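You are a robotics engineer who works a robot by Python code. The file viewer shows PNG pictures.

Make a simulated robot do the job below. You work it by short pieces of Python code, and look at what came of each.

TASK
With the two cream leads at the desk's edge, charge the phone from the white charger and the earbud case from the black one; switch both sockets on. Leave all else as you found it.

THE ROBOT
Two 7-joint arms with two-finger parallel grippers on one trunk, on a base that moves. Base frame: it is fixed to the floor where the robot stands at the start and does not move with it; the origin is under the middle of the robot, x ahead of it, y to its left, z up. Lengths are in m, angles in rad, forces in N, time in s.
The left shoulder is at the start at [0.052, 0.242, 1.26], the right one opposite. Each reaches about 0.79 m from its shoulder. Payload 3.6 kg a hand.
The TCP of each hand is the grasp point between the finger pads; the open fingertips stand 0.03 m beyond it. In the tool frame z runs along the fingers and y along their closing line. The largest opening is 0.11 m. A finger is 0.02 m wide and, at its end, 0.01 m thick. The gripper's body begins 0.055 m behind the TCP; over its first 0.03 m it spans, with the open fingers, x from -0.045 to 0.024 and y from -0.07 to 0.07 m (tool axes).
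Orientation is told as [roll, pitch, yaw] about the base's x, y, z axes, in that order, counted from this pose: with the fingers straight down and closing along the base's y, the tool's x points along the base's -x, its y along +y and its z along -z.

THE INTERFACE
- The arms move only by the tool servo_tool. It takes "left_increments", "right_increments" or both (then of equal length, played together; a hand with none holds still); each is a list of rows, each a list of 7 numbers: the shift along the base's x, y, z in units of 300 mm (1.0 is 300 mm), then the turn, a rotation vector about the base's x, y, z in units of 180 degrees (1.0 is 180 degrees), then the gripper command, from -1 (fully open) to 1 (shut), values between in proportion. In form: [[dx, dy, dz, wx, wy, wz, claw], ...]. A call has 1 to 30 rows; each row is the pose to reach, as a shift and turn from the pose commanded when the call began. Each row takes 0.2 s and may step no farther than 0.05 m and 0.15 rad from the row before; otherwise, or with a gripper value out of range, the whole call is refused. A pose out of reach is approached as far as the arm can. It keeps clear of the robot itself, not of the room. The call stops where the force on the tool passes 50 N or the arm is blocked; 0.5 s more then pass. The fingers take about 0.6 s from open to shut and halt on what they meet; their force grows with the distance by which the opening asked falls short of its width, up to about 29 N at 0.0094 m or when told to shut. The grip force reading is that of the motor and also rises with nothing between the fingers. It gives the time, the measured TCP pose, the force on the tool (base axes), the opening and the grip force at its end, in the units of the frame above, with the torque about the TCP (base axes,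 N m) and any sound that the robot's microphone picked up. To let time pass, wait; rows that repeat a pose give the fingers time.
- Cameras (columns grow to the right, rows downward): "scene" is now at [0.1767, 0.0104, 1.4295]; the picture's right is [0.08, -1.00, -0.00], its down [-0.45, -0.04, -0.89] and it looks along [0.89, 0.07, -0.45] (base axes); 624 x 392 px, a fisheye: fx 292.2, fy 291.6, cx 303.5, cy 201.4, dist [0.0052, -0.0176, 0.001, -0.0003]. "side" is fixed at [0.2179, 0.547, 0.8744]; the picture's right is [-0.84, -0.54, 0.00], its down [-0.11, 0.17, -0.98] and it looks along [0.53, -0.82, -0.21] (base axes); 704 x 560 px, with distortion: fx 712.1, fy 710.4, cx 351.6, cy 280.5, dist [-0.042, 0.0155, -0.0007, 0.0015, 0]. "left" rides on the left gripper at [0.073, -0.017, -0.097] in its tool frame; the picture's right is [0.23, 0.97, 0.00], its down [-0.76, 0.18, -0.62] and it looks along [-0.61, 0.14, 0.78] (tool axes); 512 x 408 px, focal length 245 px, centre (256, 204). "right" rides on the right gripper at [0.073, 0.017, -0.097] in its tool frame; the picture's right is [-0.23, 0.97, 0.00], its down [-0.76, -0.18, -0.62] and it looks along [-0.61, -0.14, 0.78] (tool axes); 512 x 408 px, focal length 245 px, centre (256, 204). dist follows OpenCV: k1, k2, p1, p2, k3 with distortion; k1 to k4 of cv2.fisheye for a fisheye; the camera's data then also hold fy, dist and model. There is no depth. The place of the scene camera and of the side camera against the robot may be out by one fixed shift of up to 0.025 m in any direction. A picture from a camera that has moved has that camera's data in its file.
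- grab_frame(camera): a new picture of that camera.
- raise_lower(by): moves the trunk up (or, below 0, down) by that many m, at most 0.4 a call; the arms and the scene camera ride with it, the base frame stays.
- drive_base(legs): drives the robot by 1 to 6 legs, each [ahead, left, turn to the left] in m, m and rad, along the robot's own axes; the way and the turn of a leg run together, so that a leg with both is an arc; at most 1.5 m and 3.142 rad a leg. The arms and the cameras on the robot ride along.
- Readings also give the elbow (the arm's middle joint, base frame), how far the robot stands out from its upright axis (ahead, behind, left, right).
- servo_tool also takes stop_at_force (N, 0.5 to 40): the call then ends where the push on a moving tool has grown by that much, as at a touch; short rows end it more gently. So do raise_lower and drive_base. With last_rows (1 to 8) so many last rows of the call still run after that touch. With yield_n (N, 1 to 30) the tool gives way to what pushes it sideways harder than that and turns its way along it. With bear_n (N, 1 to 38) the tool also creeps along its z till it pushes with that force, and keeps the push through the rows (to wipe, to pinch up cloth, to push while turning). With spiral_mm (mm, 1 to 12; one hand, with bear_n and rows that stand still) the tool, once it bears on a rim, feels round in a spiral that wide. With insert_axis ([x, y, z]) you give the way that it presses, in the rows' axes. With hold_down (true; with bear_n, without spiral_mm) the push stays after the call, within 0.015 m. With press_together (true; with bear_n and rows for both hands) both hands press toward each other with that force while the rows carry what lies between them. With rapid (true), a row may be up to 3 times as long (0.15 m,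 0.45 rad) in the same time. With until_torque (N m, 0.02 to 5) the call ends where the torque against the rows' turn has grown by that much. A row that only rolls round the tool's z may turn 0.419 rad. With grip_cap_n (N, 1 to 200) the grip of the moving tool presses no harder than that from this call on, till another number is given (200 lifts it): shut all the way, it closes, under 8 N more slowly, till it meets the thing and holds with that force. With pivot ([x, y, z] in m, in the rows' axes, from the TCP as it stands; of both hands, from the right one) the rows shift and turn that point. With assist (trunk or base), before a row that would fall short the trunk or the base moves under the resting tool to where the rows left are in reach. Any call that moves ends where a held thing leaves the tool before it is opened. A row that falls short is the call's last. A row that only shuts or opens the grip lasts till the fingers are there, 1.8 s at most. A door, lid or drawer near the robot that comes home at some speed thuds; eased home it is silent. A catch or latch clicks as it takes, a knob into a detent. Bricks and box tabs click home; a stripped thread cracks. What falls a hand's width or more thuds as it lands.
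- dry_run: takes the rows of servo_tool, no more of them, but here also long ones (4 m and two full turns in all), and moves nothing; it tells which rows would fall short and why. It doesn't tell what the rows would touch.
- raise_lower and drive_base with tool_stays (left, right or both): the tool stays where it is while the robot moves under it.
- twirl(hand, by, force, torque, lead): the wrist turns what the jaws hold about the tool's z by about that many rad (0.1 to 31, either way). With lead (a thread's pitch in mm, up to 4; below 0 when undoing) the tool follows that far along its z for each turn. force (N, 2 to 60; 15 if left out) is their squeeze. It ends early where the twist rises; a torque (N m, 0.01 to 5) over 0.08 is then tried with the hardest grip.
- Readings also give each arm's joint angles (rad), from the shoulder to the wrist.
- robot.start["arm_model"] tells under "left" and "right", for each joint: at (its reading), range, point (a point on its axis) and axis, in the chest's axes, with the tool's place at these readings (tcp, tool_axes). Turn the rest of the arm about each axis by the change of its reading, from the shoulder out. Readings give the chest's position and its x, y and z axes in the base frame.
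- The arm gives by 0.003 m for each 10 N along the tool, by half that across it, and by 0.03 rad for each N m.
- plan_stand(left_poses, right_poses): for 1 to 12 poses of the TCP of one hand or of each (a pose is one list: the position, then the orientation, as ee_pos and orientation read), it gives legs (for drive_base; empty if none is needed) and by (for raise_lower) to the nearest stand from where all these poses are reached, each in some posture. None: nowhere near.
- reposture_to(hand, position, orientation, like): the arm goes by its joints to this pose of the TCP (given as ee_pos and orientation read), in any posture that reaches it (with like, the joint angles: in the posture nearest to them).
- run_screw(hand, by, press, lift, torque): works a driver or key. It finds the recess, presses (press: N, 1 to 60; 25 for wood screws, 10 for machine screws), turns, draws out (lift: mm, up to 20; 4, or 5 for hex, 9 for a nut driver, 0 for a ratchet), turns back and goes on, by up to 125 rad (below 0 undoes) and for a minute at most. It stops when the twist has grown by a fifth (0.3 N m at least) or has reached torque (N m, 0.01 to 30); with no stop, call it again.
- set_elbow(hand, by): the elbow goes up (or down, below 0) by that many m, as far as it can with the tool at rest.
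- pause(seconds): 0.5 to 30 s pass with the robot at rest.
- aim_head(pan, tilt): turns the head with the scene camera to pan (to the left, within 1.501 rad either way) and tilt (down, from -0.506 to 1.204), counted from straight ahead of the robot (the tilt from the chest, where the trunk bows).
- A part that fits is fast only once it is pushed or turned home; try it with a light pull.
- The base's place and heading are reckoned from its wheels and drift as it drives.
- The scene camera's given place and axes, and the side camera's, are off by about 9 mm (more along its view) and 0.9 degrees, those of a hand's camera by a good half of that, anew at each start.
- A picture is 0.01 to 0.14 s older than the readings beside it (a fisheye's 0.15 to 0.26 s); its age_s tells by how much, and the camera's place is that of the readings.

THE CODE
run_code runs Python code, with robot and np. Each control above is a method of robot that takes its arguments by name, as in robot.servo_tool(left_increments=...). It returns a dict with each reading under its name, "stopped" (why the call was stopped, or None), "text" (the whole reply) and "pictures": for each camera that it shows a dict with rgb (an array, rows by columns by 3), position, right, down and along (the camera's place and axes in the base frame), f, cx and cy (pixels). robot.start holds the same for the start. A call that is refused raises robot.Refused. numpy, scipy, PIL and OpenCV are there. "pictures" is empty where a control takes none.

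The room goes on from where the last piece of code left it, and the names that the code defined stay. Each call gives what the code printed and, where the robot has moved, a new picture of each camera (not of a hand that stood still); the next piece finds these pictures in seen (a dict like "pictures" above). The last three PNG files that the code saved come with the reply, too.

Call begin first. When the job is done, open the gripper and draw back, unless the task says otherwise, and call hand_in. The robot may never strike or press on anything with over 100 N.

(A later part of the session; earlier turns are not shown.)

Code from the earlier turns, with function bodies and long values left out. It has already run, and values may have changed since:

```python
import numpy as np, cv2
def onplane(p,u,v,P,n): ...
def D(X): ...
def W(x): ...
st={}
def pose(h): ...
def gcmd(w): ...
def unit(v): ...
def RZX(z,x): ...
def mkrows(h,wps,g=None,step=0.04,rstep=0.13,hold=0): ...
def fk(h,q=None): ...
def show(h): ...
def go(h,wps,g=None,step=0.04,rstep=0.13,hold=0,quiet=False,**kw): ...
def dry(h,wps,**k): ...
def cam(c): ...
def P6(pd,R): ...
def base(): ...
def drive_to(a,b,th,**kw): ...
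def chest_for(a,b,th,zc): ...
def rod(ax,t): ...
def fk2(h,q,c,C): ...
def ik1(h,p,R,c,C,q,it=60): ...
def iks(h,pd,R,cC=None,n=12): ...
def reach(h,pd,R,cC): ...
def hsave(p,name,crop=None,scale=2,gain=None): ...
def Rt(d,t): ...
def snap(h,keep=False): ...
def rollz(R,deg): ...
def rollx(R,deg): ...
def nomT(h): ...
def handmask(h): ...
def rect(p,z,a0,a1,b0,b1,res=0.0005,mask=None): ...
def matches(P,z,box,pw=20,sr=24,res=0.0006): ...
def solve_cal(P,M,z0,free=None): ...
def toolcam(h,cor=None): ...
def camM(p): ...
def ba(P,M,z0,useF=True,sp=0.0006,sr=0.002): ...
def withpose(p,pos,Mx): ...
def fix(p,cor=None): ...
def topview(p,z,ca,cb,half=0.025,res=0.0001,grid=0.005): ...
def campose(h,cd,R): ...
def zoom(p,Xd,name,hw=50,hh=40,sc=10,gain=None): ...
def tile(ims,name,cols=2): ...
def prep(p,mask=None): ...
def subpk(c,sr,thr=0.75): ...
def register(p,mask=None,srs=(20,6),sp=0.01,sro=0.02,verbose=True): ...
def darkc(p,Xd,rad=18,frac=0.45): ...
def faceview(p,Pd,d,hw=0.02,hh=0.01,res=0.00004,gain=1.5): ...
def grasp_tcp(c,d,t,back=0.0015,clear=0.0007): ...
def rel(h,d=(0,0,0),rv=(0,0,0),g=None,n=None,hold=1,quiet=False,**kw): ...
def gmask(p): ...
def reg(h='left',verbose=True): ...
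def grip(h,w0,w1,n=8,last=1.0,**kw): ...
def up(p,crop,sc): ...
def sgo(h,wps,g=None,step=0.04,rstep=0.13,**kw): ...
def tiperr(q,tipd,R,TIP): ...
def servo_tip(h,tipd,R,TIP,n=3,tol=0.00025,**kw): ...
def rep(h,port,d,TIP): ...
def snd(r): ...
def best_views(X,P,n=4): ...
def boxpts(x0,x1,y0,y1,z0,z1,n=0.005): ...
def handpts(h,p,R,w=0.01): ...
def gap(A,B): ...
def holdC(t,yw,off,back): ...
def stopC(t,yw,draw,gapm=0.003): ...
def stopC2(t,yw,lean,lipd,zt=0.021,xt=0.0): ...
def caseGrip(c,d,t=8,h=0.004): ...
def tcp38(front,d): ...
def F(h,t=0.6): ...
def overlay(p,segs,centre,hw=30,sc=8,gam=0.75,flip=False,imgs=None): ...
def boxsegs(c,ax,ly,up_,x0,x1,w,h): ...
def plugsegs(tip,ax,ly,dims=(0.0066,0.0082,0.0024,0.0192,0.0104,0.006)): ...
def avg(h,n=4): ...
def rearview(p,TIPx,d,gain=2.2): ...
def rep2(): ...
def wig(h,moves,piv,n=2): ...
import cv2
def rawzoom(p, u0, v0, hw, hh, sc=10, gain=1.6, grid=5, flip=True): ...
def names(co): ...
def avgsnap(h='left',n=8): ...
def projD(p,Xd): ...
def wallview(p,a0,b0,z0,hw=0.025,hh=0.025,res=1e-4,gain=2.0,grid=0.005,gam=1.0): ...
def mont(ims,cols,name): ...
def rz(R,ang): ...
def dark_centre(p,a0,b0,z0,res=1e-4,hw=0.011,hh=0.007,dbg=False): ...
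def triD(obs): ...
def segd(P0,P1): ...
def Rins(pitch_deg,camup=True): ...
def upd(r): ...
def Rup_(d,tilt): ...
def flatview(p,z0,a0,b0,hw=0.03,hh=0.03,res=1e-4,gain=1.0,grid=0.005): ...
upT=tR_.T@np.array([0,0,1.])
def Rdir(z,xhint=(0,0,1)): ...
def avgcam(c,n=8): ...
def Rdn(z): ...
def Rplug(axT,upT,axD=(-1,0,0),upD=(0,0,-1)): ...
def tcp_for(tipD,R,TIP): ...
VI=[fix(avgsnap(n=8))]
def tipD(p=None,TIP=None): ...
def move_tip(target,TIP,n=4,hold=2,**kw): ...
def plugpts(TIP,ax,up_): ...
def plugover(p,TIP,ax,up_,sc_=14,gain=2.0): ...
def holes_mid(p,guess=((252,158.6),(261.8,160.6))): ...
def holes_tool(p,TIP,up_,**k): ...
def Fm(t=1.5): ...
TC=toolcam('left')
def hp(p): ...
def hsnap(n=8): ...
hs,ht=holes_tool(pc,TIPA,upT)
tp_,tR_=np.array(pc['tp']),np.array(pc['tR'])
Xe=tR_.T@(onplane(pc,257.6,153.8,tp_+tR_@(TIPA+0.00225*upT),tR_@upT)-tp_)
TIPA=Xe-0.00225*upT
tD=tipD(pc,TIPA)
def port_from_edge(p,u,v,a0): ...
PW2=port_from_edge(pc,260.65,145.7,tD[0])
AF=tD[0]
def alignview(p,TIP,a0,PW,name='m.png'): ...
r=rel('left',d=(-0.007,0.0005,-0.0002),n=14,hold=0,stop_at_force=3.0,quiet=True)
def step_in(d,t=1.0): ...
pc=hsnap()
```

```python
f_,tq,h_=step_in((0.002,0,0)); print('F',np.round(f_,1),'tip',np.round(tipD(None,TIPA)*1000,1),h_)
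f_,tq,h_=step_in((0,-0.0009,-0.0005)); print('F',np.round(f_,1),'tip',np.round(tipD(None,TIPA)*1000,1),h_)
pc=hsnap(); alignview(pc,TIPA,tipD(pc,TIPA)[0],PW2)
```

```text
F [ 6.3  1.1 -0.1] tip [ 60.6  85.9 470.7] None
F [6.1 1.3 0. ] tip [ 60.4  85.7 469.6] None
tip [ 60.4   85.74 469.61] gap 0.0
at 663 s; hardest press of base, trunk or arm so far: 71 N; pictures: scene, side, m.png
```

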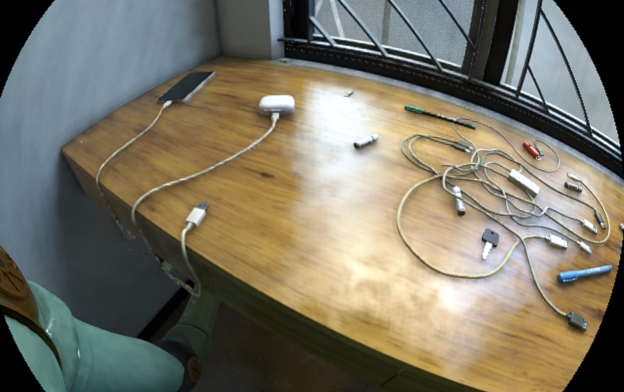

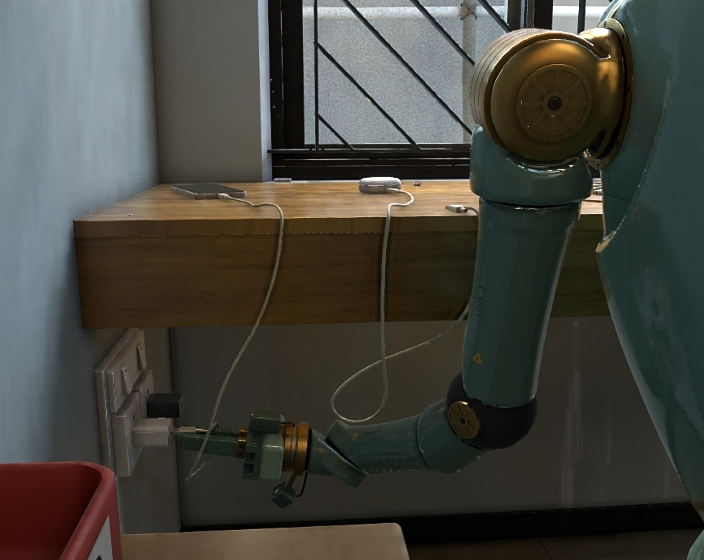

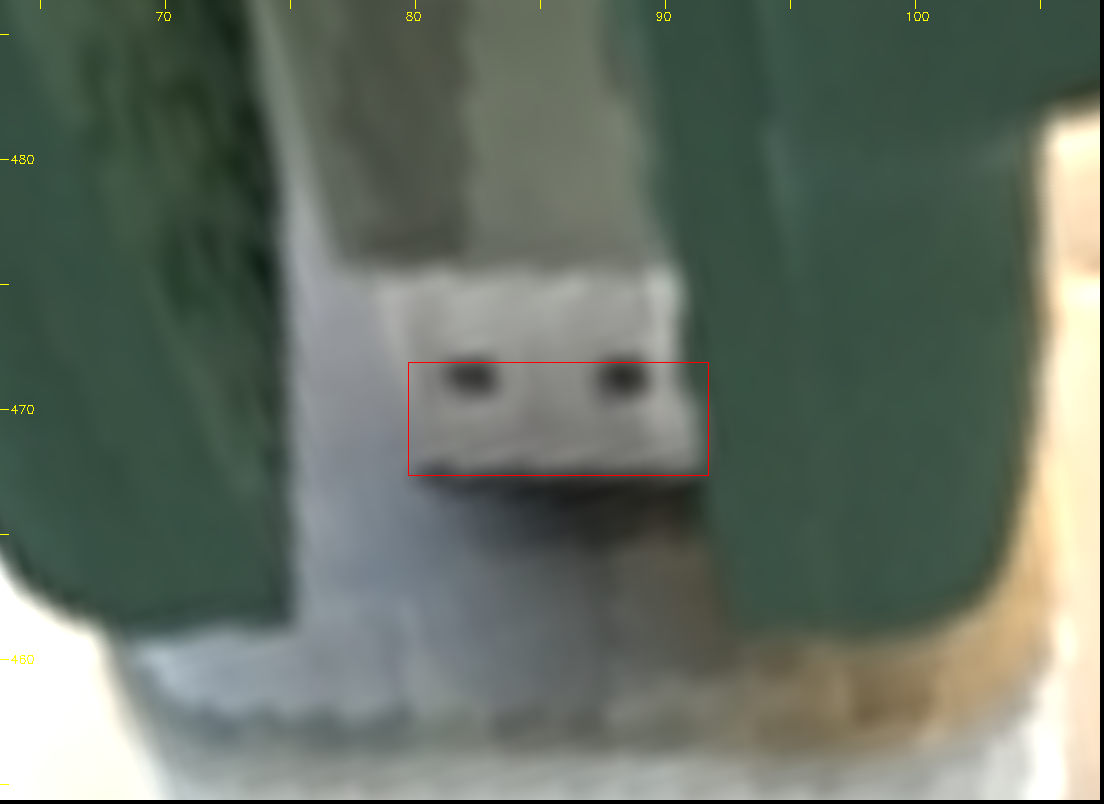

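```python
for d_ in [(0,-0.0005,-0.0002),(0,-0.0005,-0.0002),(0,-0.0003,-0.0004)]:
    f_,tq,h_=step_in(d_); print('F',np.round(f_,1),'T',np.round(tq,2),'tip',np.round(tipD(None,TIPA)*1000,1),h_)
    if f_[0]<3.5: break
pc=hsnap(); alignview(pc,TIPA,tipD(pc,TIPA)[0],PW2)
```

```text
F [ 4.7  1.5 -0.1] T [-0.02  0.06 -0.03] tip [ 60.2  84.2 470.7] None
F [4.8 1.3 0.2] T [-0.01  0.07 -0.04] tip [ 60.2  84.  470.3] None
F [1.5 2.9 0.6] T [-0.02  0.05 -0.12] tip [ 58.1  83.8 469.8] None
tip [ 58.09  83.81 469.82] gap 0.0
at 668 s; hardest press of base, trunk or arm so far: 71 N; pictures: scene, side, m.png
```

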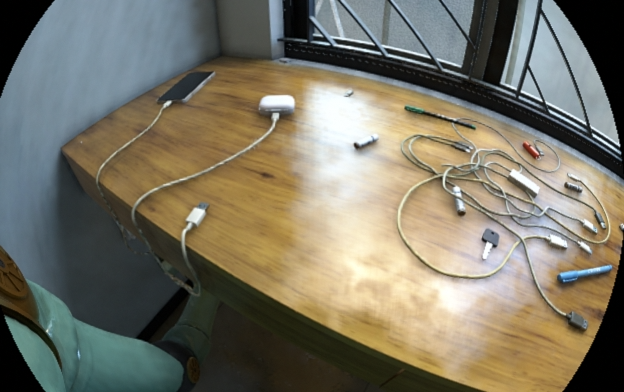

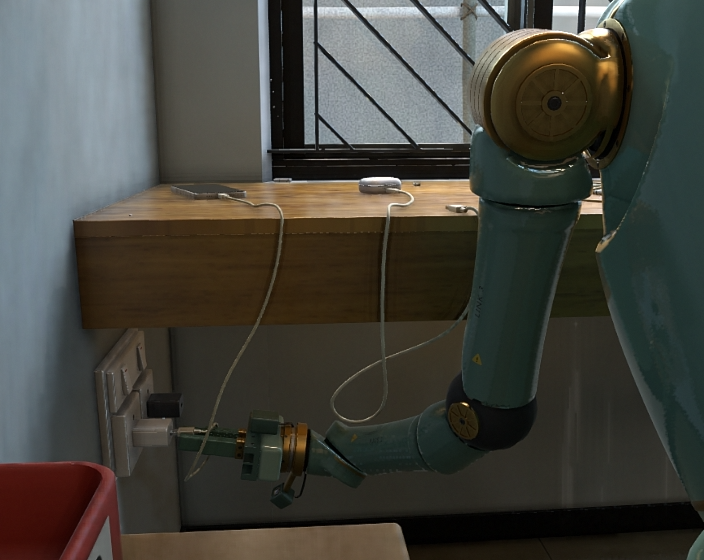

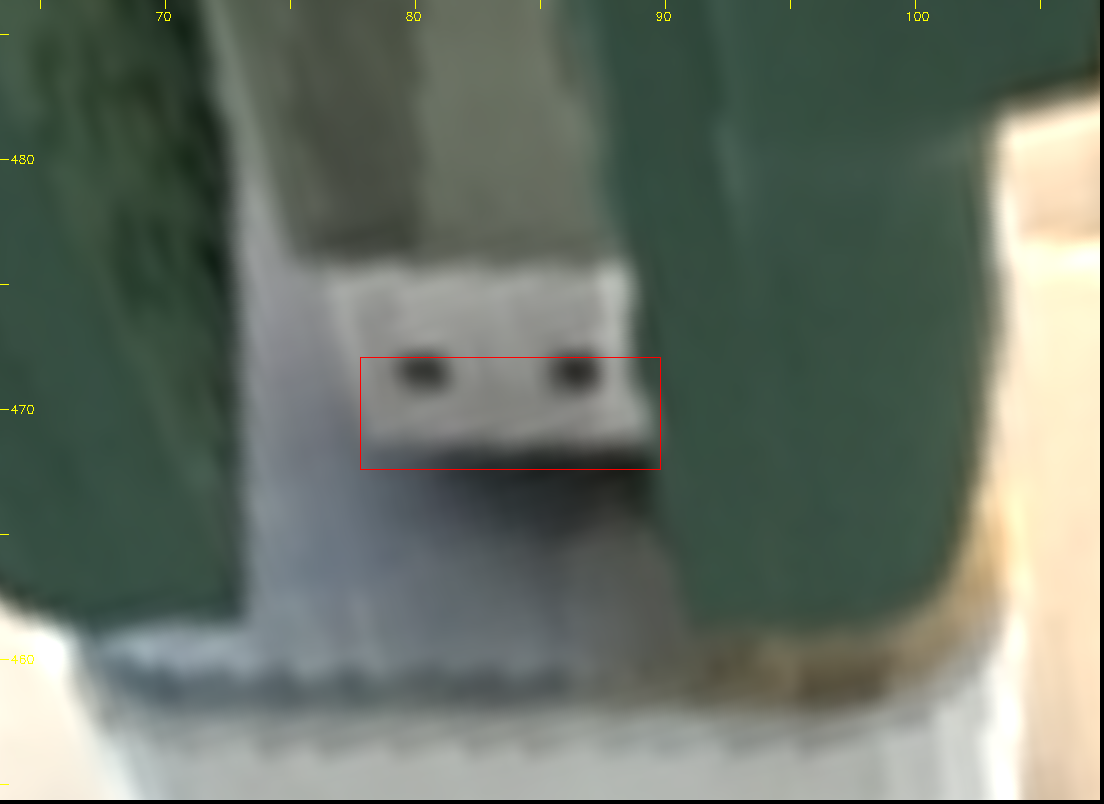

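```python
f_=np.array([1.5,2.9,0.6])
for i in range(10):
    d_=(-0.001,float(np.clip(f_[1]*0.00018,-0.0005,0.0005)),float(np.clip(f_[2]*0.00018,-0.0005,0.0005)))
    f_,tq,h_=step_in(d_)
    print(i,'F',np.round(f_,1),'T',np.round(tq,2),'tip',np.round(tipD(None,TIPA)*1000,1),h_)
    if f_[0]>12: break
pc=hsnap(); alignview(pc,TIPA,AF,PW2)
```

```text
0 F [2.5 1.8 0.7] T [-0.02  0.05 -0.08] tip [ 57.2  83.6 469.2] None
1 F [3.3 0.1 0. ] T [-0.01  0.06 -0.01] tip [ 56.1  85.6 468.8] None
2 F [3.9 1.2 0.9] T [-0.02  0.08 -0.07] tip [ 56.   85.8 468.5] None
3 F [3.7 0.3 1. ] T [-0.    0.13 -0.04] tip [ 55.2  85.8 469.3] None
4 F [ 5.6  0.1 -0. ] T [-0.02  0.06 -0.01] tip [ 54.6  85.8 469.5] None
5 F [ 6.6 -0.1 -0.2] T [0.01 0.11 0.03] tip [ 54.3  85.9 469.7] None
6 F [ 7.6  0.6 -0.4] T [-0.03  0.06 -0.02] tip [ 53.8  85.9 469.6] None
7 F [ 8.8  0.4 -0.2] T [ 0.04  0.1  -0.04] tip [ 53.6  85.9 469.6] None
8 F [10.7 -0.2 -0.3] T [0.01 0.1  0.03] tip [ 52.4  85.4 469. ] None
9 F [12.1 -0.6 -0.1] T [-0.02  0.13  0.04] tip [ 52.2  85.3 469. ] None
tip [ 52.16  85.31 469.01] gap -6.6
at 685 s; hardest press of base, trunk or arm so far: 71 N; pictures: scene, left, side, m.png
```

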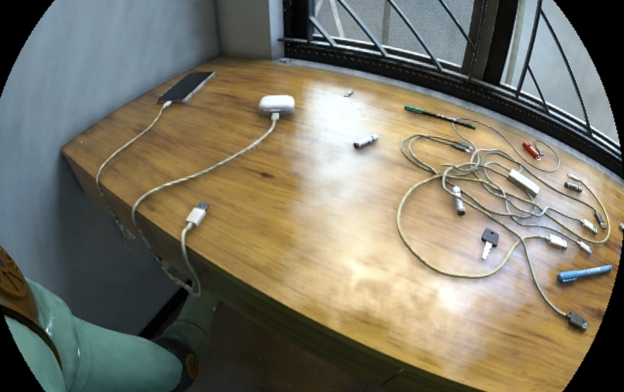

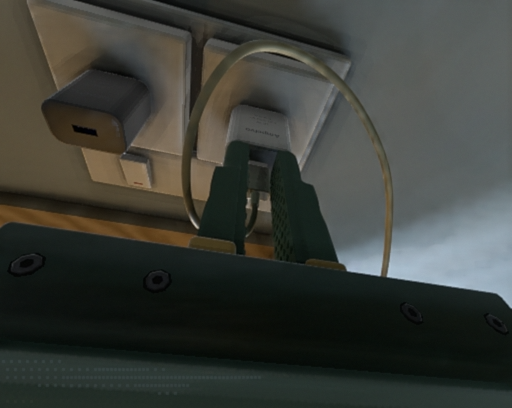

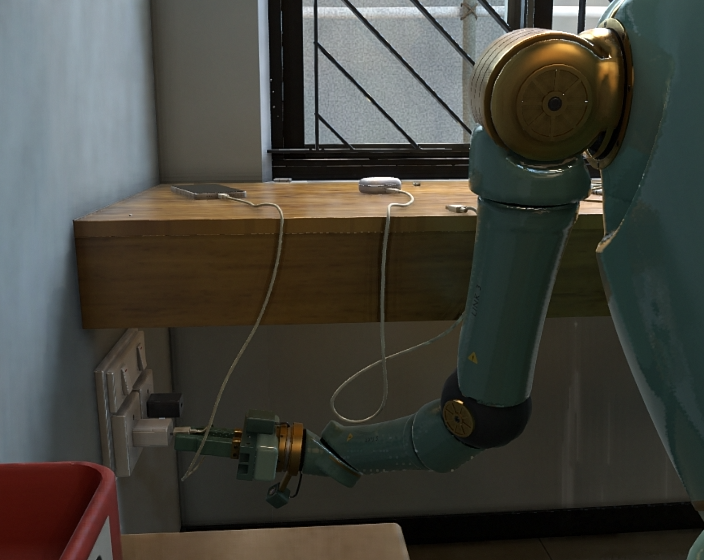

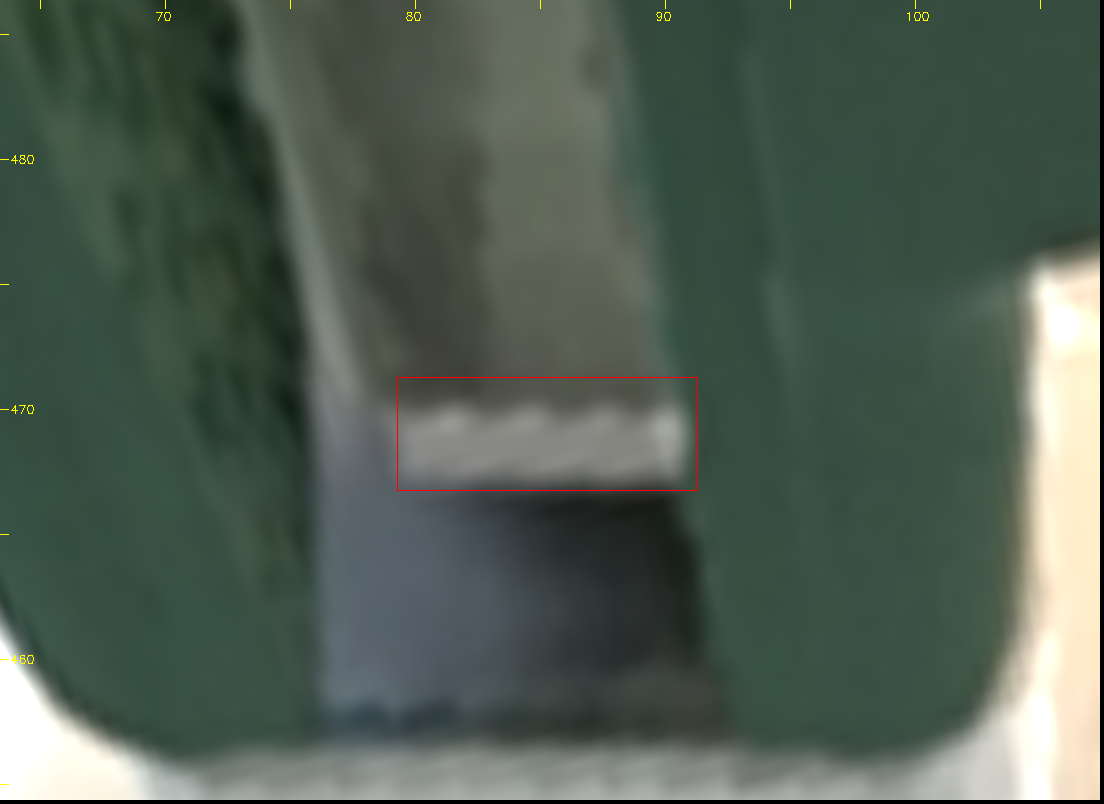

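```python
for i in range(8):
    d_=(-0.001,float(np.clip(f_[1]*0.00018,-0.0005,0.0005)),float(np.clip(f_[2]*0.00018,-0.0005,0.0005)))
    f_,tq,h_=step_in(d_)
    print(i,'F',np.round(f_,1),'T',np.round(tq,2),'tip',np.round(tipD(None,TIPA)*1000,1),h_)
    if f_[0]>19 or h_: break
pc=hsnap(); alignview(pc,TIPA,AF,PW2)
```

```text
0 F [12.5 -0.7 -0.1] T [-0.    0.16  0.02] tip [ 52.1  85.6 469. ] None
1 F [ 9.9  0.8 -0.5] T [ 0.02  0.13 -0.06] tip [ 50.4  85.2 468.9] None
2 F [10.3  0.8 -0.5] T [-0.03  0.11 -0.02] tip [ 48.7  85.4 468.9] snap
tip [ 48.69  85.45 468.85] gap -10.07
at 691 s; hardest press of base, trunk or arm so far: 71 N; pictures: scene, left, side, m.png
```

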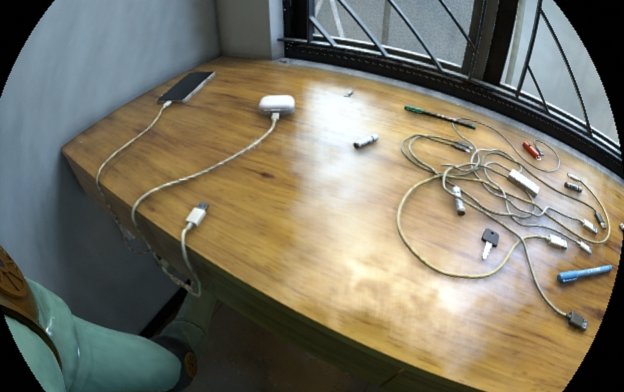

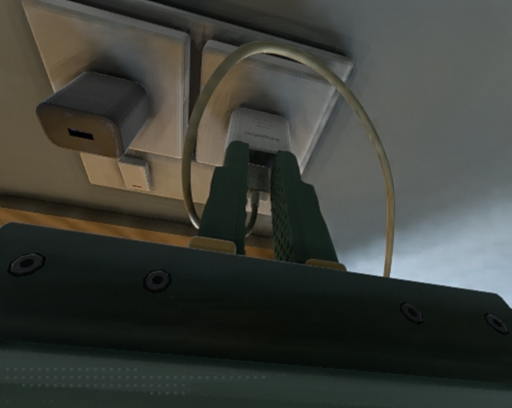

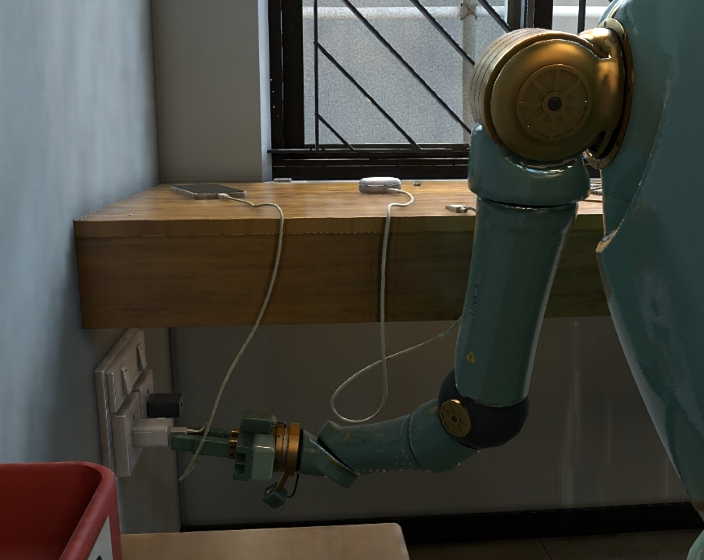

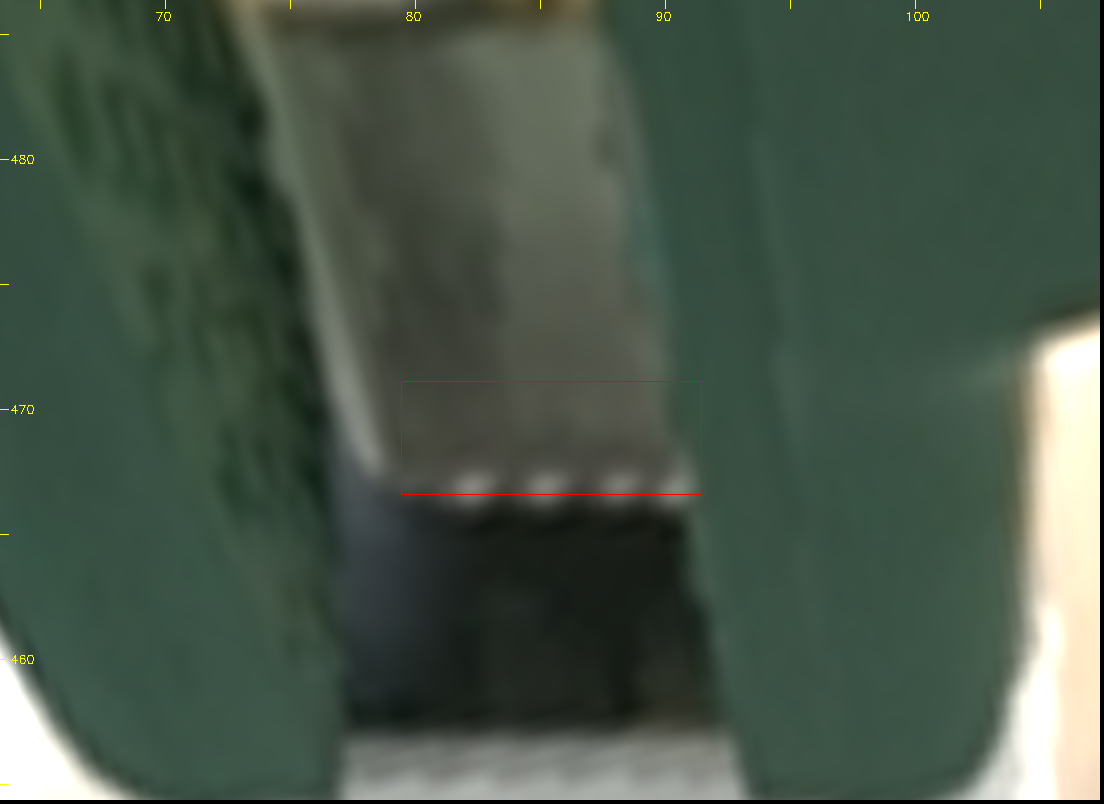

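```python
for i in range(3):
    f_,tq,h_=step_in((-0.001,0,0)); print(i,'F',np.round(f_,1),'T',np.round(tq,2),'tip',np.round(tipD(None,TIPA)*1000,1),h_)
    if f_[0]>14.5: break
pcs=[hsnap()]
for i in range(14):
    d_=(0.0015 if f_[0]>3 else 0.0007,float(np.clip(f_[1]*0.00018,-0.0005,0.0005)),float(np.clip(f_[2]*0.00018,-0.0005,0.0005)))
    f_,tq,h_=step_in(d_); print(i,'F',np.round(f_,1),'tip',np.round(tipD(None,TIPA)*1000,1),h_)
    if f_[0]<-1.5: break
pcs.append(hsnap())
mont([rawzoom(p_,258,160,30,30,sc=10,gain=2.5) for p_ in pcs],2,'m.png')
```

```text
0 F [11.3  0.9  0.9] T [-0.01  0.17 -0.05] tip [ 48.7  85.4 468.5] None
1 F [14.3  0.4  1.4] T [0.   0.22 0.02] tip [ 48.5  85.7 469.7] None
2 F [14.5  0.4  1.2] T [-0.01  0.23 -0.06] tip [ 48.5  85.8 469.7] None
0 F [12.7 -0.6  0.7] tip [ 48.5  85.9 469.8] None
1 F [ 9.6 -0.  -0.4] tip [ 48.4  85.8 470. ] None
2 F [ 6.1  1.5 -0.6] tip [ 47.9  85.  469.9] None
3 F [ 2.8 -0.4  0.6] tip [ 47.8  85.1 469.7] None
4 F [-1.2  1.7 -0.5] tip [ 47.8  85.  470. ] None
5 F [-1.4  2.  -0.4] tip [ 47.8  85.  470. ] None
6 F [-3.3  1.   0.6] tip [ 47.9  85.  469.7] None
at 708 s; hardest press of base, trunk or arm so far: 71 N; pictures: scene, side, m.png
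```

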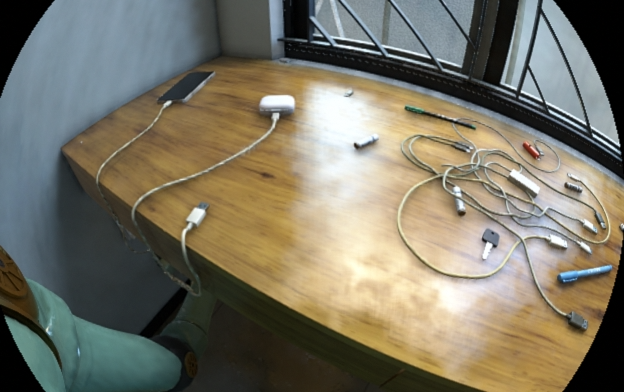

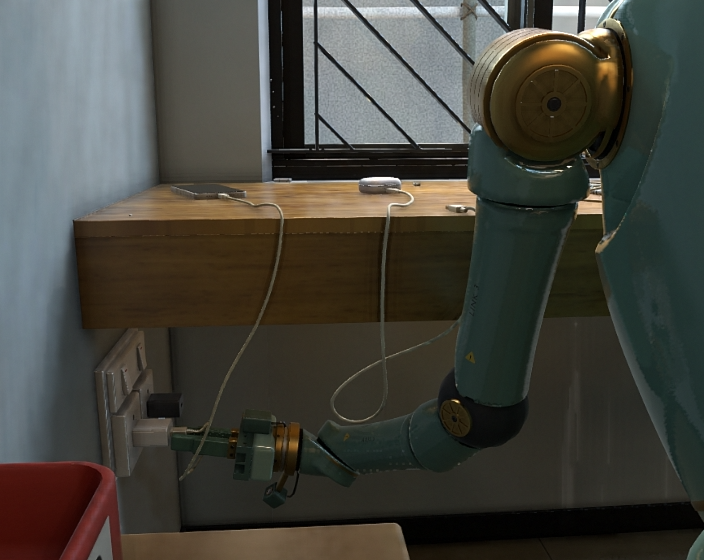

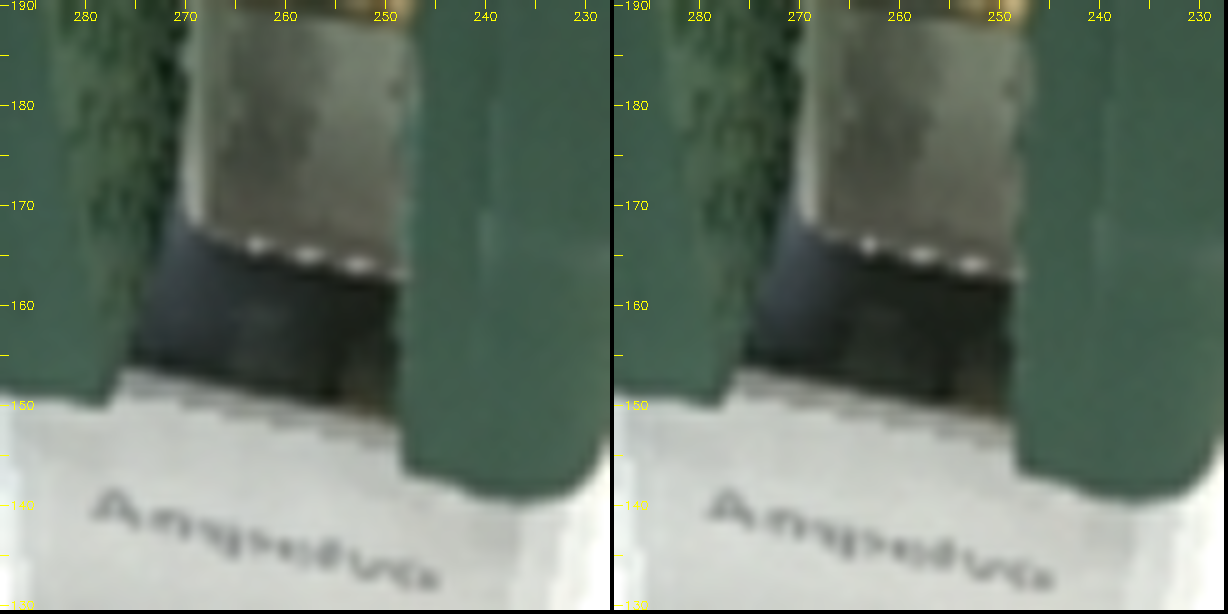

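```python
f_,tq,h_=step_in((-0.003,0.0002,0)); print(np.round(f_,1))
f_,tq,h_=step_in((-0.001,0,0)); print(np.round(f_,1))
r=grip('left',0.012,0.024,n=6,last=None); print(Fm())
r=rel('left',d=(0.03,0,-0.002),n=8,hold=1,stop_at_force=4); print(r['stopped'])
pcs=[hsnap(4)]
r=rel('left',d=(0.045,0,-0.012),n=10,hold=1,stop_at_force=4); print(r['stopped'])
pcs.append(hsnap(4))
mont([rawzoom(p_,258,150,130,140,sc=3,gain=2,grid=20) for p_ in pcs],2,'m.png')
```

```text
[ 2.   0.2 -1.3]
[ 5.9 -0.8  0.9]
left D [0.0914 0.0853 0.4579] z [-0.9888 -0.0058  0.1492] x [-0.1492 -0.0011 -0.9888] w 0.0238 gf 0.0 F [-0.1419 -0.5195 -0.2   ] elbow [ 0.4171 -0.1182  0.583 ] wrist [0.2797 0.0855 0.4303] q [0.7, 0.007, 0.726, 0.983, 0.649, 1.323, -1.344]
[-0.208  -0.5573  0.11  ]
left D [0.1201 0.0863 0.4552] z [-0.9902 -0.0052  0.1393] x [-0.1393  0.0023 -0.9902] w 0.0238 gf 0.0 F [ 0.2376 -0.6809 -0.4   ] elbow [ 0.4339 -0.1255  0.5787] wrist [0.3085 0.0857 0.4294] q [0.686, -0.061, 0.717, 1.037, 0.623, 1.349, -1.368]
None
left D [0.1655 0.0856 0.4437] z [-0.9901 -0.0022  0.1403] x [-0.1403  0.0023 -0.9901] w 0.0239 gf 0.0 F [0.1011 0.2996 0.1   ] elbow [ 0.4616 -0.1254  0.5806] wrist [0.3536 0.085  0.4175] q [0.681, -0.138, 0.691, 1.026, 0.543, 1.447, -1.379]
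None
at 719 s; hardest press of base, trunk or arm so far: 71 N; pictures: scene, left, side, m.png
```

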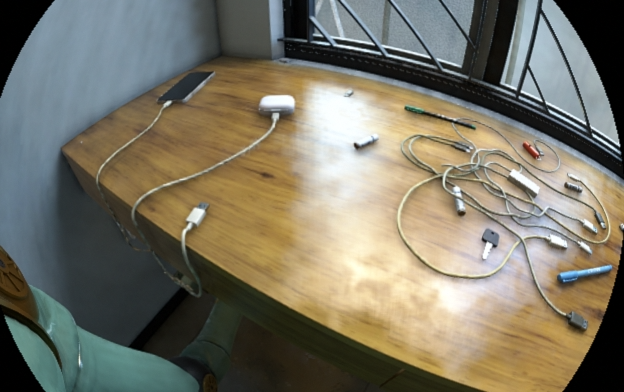

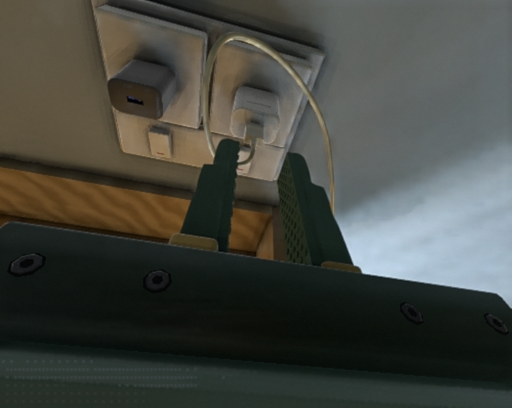

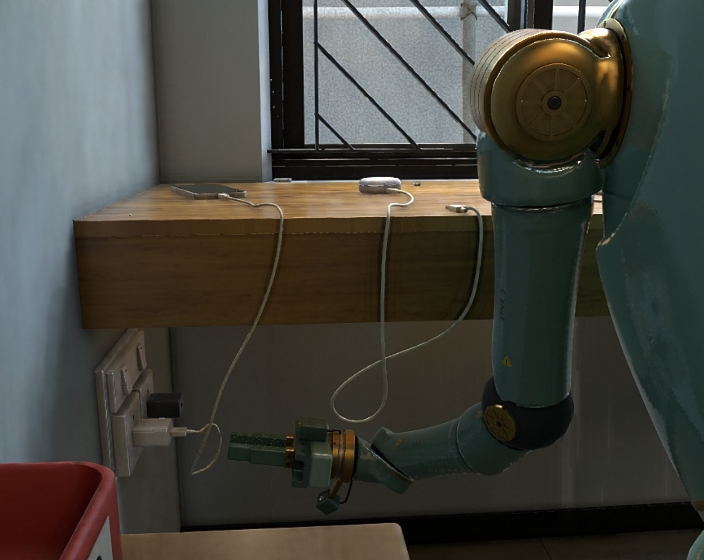

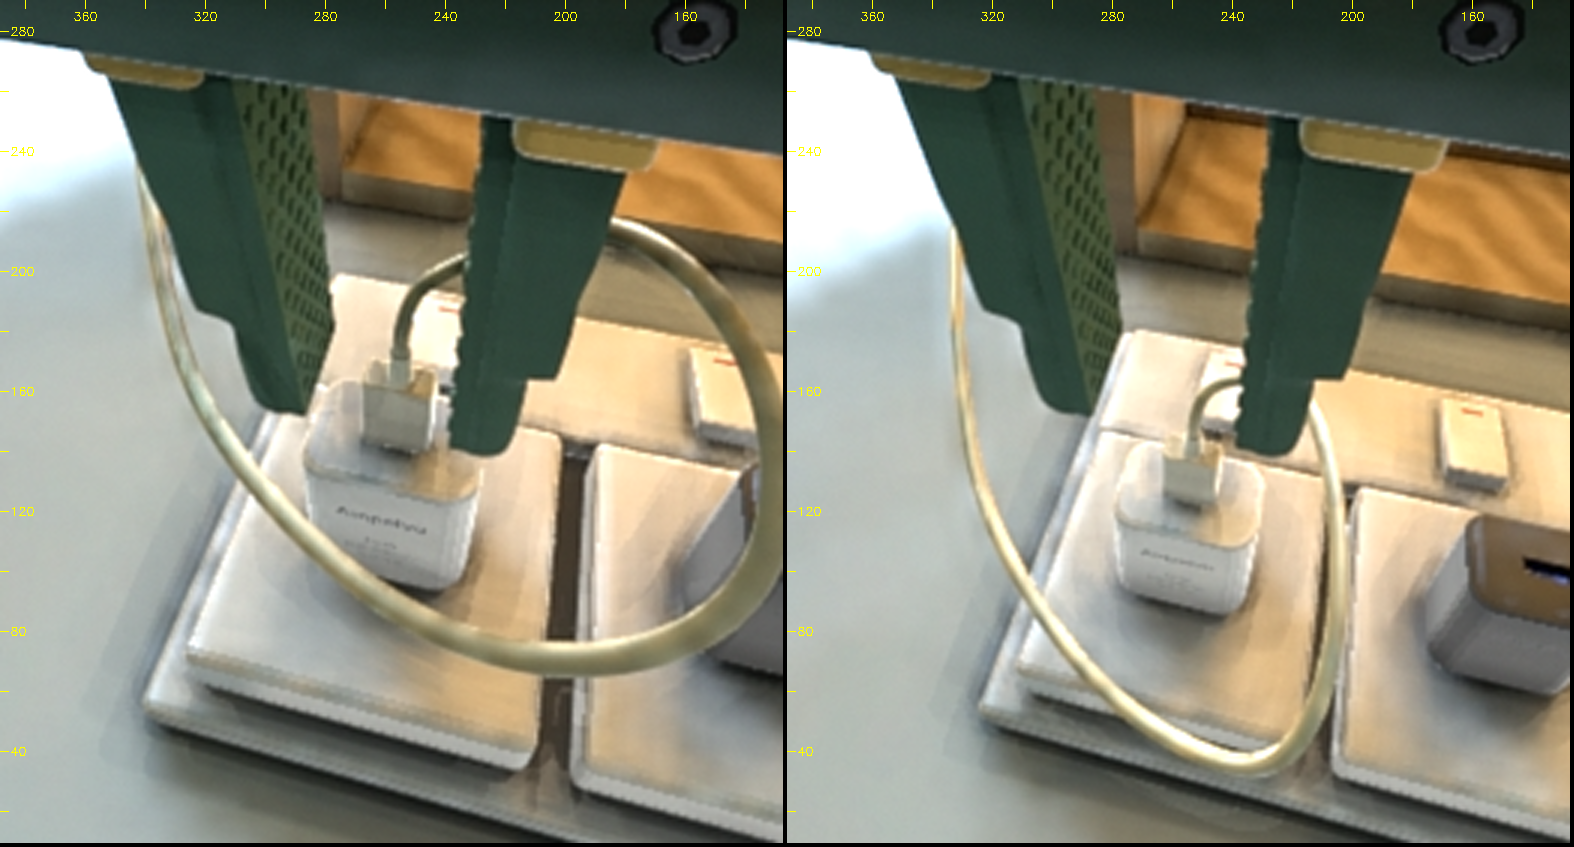

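```python
r=sgo('left',[(W([0.23,0.09,0.43]),Rdn([-0.82,0.56,0.11]))],step=0.02,rstep=0.09)
r=sgo('left',[(W([0.30,0.06,0.425]),Rdn([-0.5,0.86,0.09])),(W([0.335,-0.01,0.425]),Rdn([-0.25,0.96,0.08]))],step=0.025,rstep=0.09)
r=sgo('left',[(W([0.31,-0.11,0.44]),Rdn([-0.1,1,0.0]))],step=0.025,rstep=0.09)
```

```text
left D [0.2295 0.0917 0.4307] z [-0.8188  0.5636  0.1096] x [-0.0896  0.0631 -0.994 ] w 0.0239 gf 0.2 F [-0.5426 -0.7181  0.2   ] elbow [ 0.4583 -0.2444  0.5738] wrist [ 0.3851 -0.0174  0.4104] q [0.297, -0.127, 0.382, 1.321, 0.586, 1.03, -1.028]
left D [ 0.3337 -0.0122  0.4265] z [-0.2531  0.9643  0.0777] x [-0.0192  0.0753 -0.997 ] w 0.0239 gf 0.1 F [ 0.0195 -0.1401  0.5   ] elbow [ 0.362  -0.3758  0.6398] wrist [ 0.3821 -0.1955  0.4118] q [-0.204, 0.187, -0.052, 1.513, 0.328, 1.1, -0.627]
left D [ 0.3121 -0.1093  0.4393] z [-0.1015  0.9948 -0.0018] x [-0.0002 -0.0018 -1.    ] w 0.0239 gf 0.0 F [-0.2412 -0.3191  0.3   ] elbow [ 0.3177 -0.4207  0.6993] wrist [ 0.3312 -0.2996  0.4394] q [-0.471, 0.339, -0.07, 1.552, 0.222, 1.248, -0.51]
at 725 s; hardest press of base, trunk or arm so far: 71 N; pictures: scene, left, side
```

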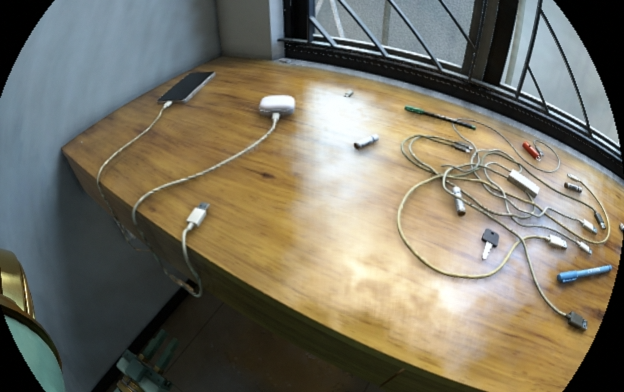

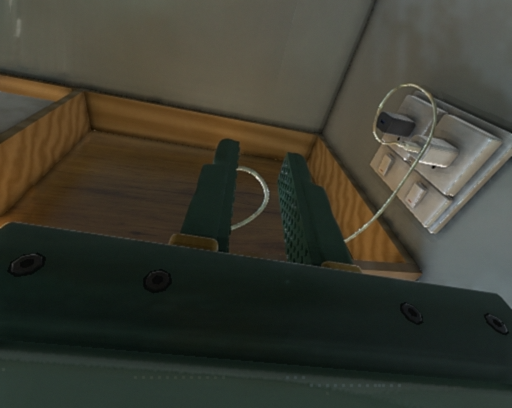

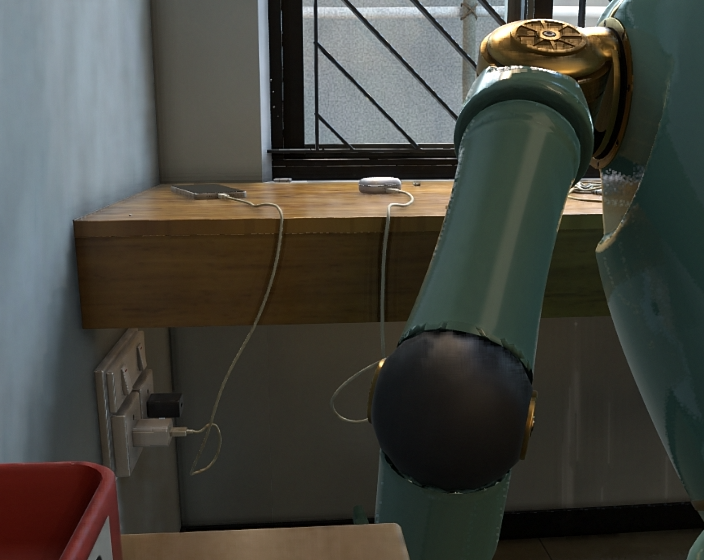

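```python
def lift(total,step=0.06,q2min=0.33):
    n_=int(np.ceil(abs(total)/step))
    for i in range(n_):
        for k_ in range(3):
            if st['left_joint angles'][1]>=q2min: break
            r_=robot.set_elbow(hand='left',by=0.02); upd(r_)
        if st['left_joint angles'][1]<0.2: print('elbow too close, stop'); break
        r_=robot.raise_lower(by=total/n_); upd(r_)
        print('z',round(st['chest position'][2],3),'q',st['left_joint angles'],'elb',np.round(D(st['left_elbow']),3),'tcp',np.round(D(st['left_ee_pos']),3),r_['stopped'])
        if r_['stopped']: break
lift(0.30); show('right'); base()
```

```text
z 0.956 q [-0.506, 0.239, 0.044, 1.559, 0.112, 1.108, -0.367] elb [ 0.341 -0.449  0.747] tcp [ 0.312 -0.109  0.497] None
z 1.014 q [-0.543, 0.262, 0.024, 1.58, 0.185, 1.033, -0.391] elb [ 0.334 -0.463  0.798] tcp [ 0.312 -0.11   0.557] None
z 1.075 q [-0.545, 0.457, -0.192, 1.578, 0.501, 1.115, -0.651] elb [ 0.284 -0.457  0.858] tcp [ 0.311 -0.11   0.616] None
z 1.136 q [-0.579, 0.304, -0.019, 1.58, 0.311, 0.932, -0.438] elb [ 0.319 -0.484  0.898] tcp [ 0.311 -0.108  0.677] None
z 1.196 q [-0.579, 0.4, -0.129, 1.569, 0.492, 0.962, -0.576] elb [ 0.293 -0.485  0.956] tcp [ 0.311 -0.107  0.737] None
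right D [1.0636 0.1526 1.3657] z [ 0.0786  0.9419 -0.3267] x [-0.0275 -0.3255 -0.9451] w 0.0 gf 22.5 F [0.6827 0.7375 0.    ] elbow [ 1.1792 -0.2156  1.2534] wrist [ 1.0481 -0.029   1.4272] q [1.993, 1.093, -1.143, 1.765, -2.503, 1.463, -2.887]
base D [ 0.658  -0.4083] head [0.0663 0.9978] th -0.99 out [0.618, 0.321, 0.423, 0.579] chest [ 0.6634 -0.359   1.1956]
at 735 s; hardest press of base, trunk or arm so far: 71 N; pictures: scene, right, left, side
```

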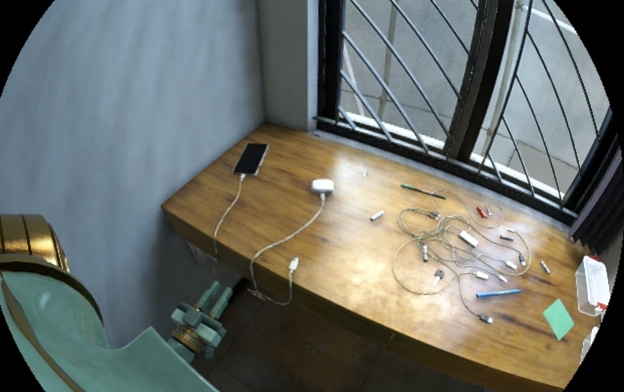

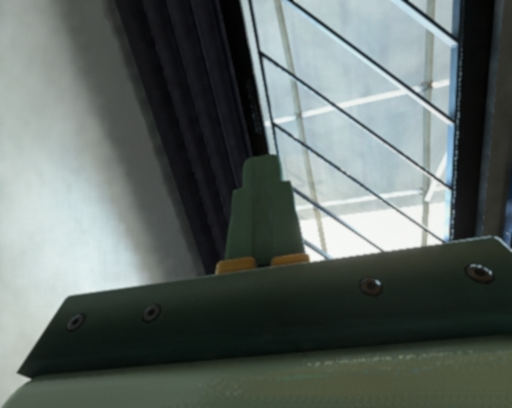

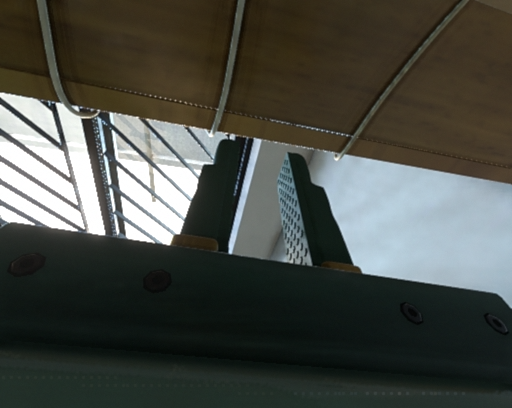

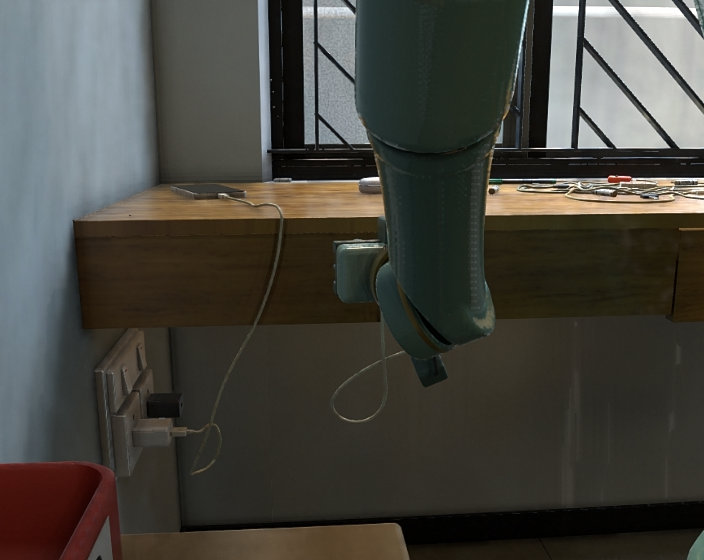

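```python
Pq=W([0.34,-0.10,0.78]); Rq=Rdn([-0.1,1,0])
r=sgo('left',[(Pq,Rq)],g=gcmd(0.07))
r=sgo('left',[(Pq,rz(Rq,-a_)) for a_ in (1.0,2.0,np.pi)])
r=sgo('left',[(W([0.38,-0.07,0.83]),Rup_([-0.15,1],85)),(W([0.42,-0.01,0.84]),Rup_([-0.2,1],75))],step=0.03)
VB=[hsnap(6)]
mont([flatview(VB[-1],0.767,0.42,0.04,hh=0.035)],1,'m.png')
```

```text
left D [ 0.34   -0.1031  0.7812] z [-0.0975  0.9952 -0.0032] x [-0.0033 -0.0035 -1.    ] w 0.0696 gf 0.1 F [-0.9397  0.0834 -0.1   ] elbow [ 0.3121 -0.5072  0.97  ] wrist [ 0.3586 -0.294   0.7819] q [-0.667, 0.337, -0.079, 1.808, 0.578, 0.789, -0.675]
left D [ 0.3393 -0.0999  0.781 ] z [-0.0941  0.9956 -0.0006] x [-0.0017  0.0005  1.    ] w 0.0696 gf 0.0 F [-0.0408 -0.2199 -0.7   ] elbow [ 0.1959 -0.4102  0.991 ] wrist [ 0.3573 -0.2896  0.7813] q [-0.429, 0.826, -0.672, 1.803, 1.004, 1.388, 1.969]
left D [ 0.4195 -0.0097  0.8403] z [-0.193   0.947  -0.2568] x [-0.0445  0.253   0.9664] w 0.0696 gf 0.1 F [0.4415 0.4184 0.    ] elbow [ 0.2444 -0.3808  0.9413] wrist [ 0.4558 -0.1908  0.8893] q [-0.22, 0.646, -0.604, 2.166, 1.747, 1.244, 1.171]
at 743 s; hardest press of base, trunk or arm so far: 71 N; pictures: scene, left, side, m.png
```

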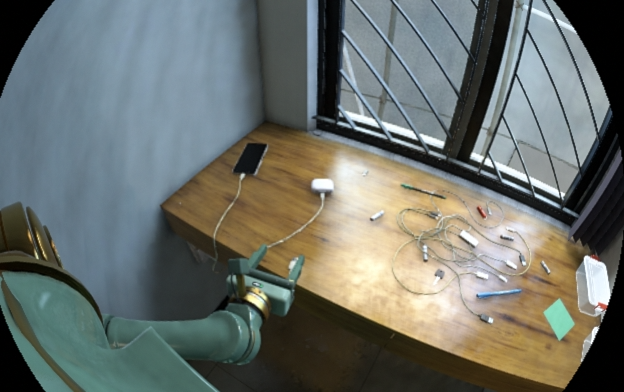

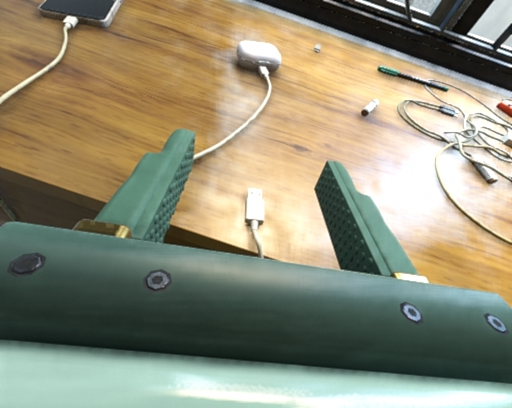

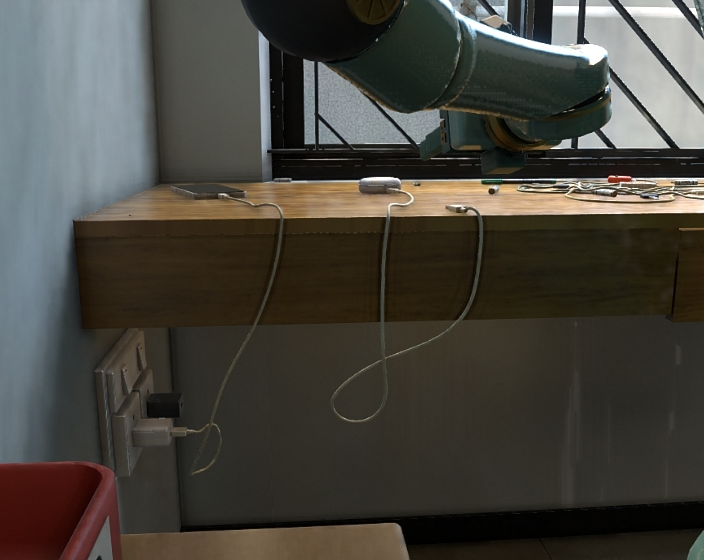

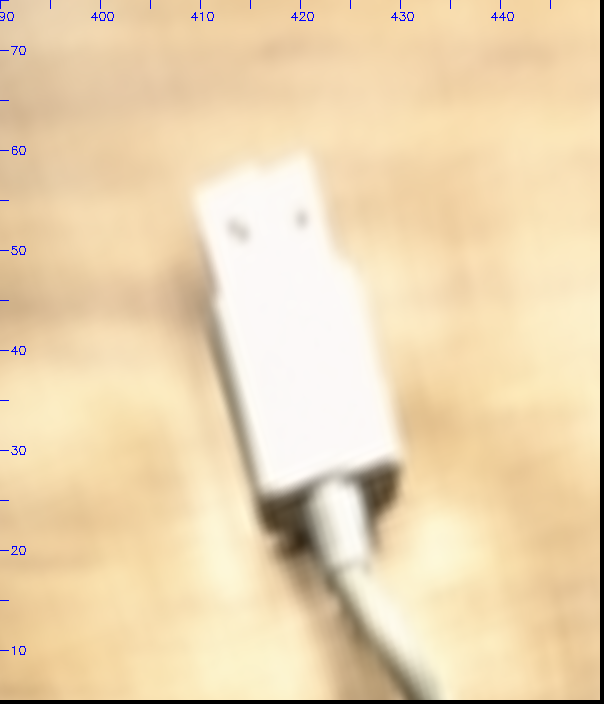

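```python
cB=np.array([0.421,0.037,0.0]); dB=unit(np.array([-0.22,0.975,0]))
def Rp(th,d=dB):
    t_=np.radians(th); z_=np.sin(t_)*d+np.array([0,0,-np.cos(t_)]); x_=np.cos(t_)*d+np.array([0,0,np.sin(t_)]); return RZX(z_,x_)
wpT=[(W([0.41,0.05,0.86]),Rp(40)),(W([0.405,0.10,0.85]),Rp(5)),(W([0.405,0.115,0.815]),Rp(-18))]
_=dry('left',wpT)
sol=iks('left',np.array([0.405,0.115,0.815]),Rp(-18),n=16)
for z_ in sol: print(np.round(z_[0],2),np.round(z_[1],3),round(float(z_[3]),2))
```

```text
every row is in reach
[ 0.83  0.4  -0.45  1.15  2.83  2.58 -0.51] [ 0.329 -0.11   0.985] 0.03
[ 0.96  0.55 -0.83  1.15  1.91 -2.26 -1.65] [ 0.292 -0.099  1.02 ] 0.6
[ 1.64  0.59 -2.2   1.15 -1.48  1.4   0.27] [ 0.288 -0.044  1.158] 0.37
[ 0.79  0.26 -0.2   1.15  1.72 -2.82 -1.48] [ 0.361 -0.114  0.969] 0.04
[ 0.79  0.28 -0.23  1.15  1.73 -2.8  -1.48] [ 0.358 -0.114  0.97 ] 0.06
[ 1.22  0.66 -1.37  1.15 -2.26  1.88  0.14] [ 0.27  -0.078  1.075] 0.6
[ 0.99  0.57 -0.88  1.15  1.92 -2.22 -1.67] [ 0.289 -0.097  1.025] 0.65
[ 0.91  0.5  -0.69  1.15  1.86 -2.37 -1.62] [ 0.303 -0.103  1.007] 0.5
[ 1.13  0.64 -1.18  1.15 -2.45  2.    0.07] [ 0.274 -0.085  1.056] 0.41
[ 1.57  0.62 -2.05  1.15 -1.63  1.48  0.28] [ 0.28  -0.05   1.143] 0.52
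[ 1.17  0.65 -1.27  1.15 -2.36  1.95  0.11] [ 0.272 -0.082  1.065] 0.5
at 743 s; hardest press of base, trunk or arm so far: 71 N; pictures: scene, side
```

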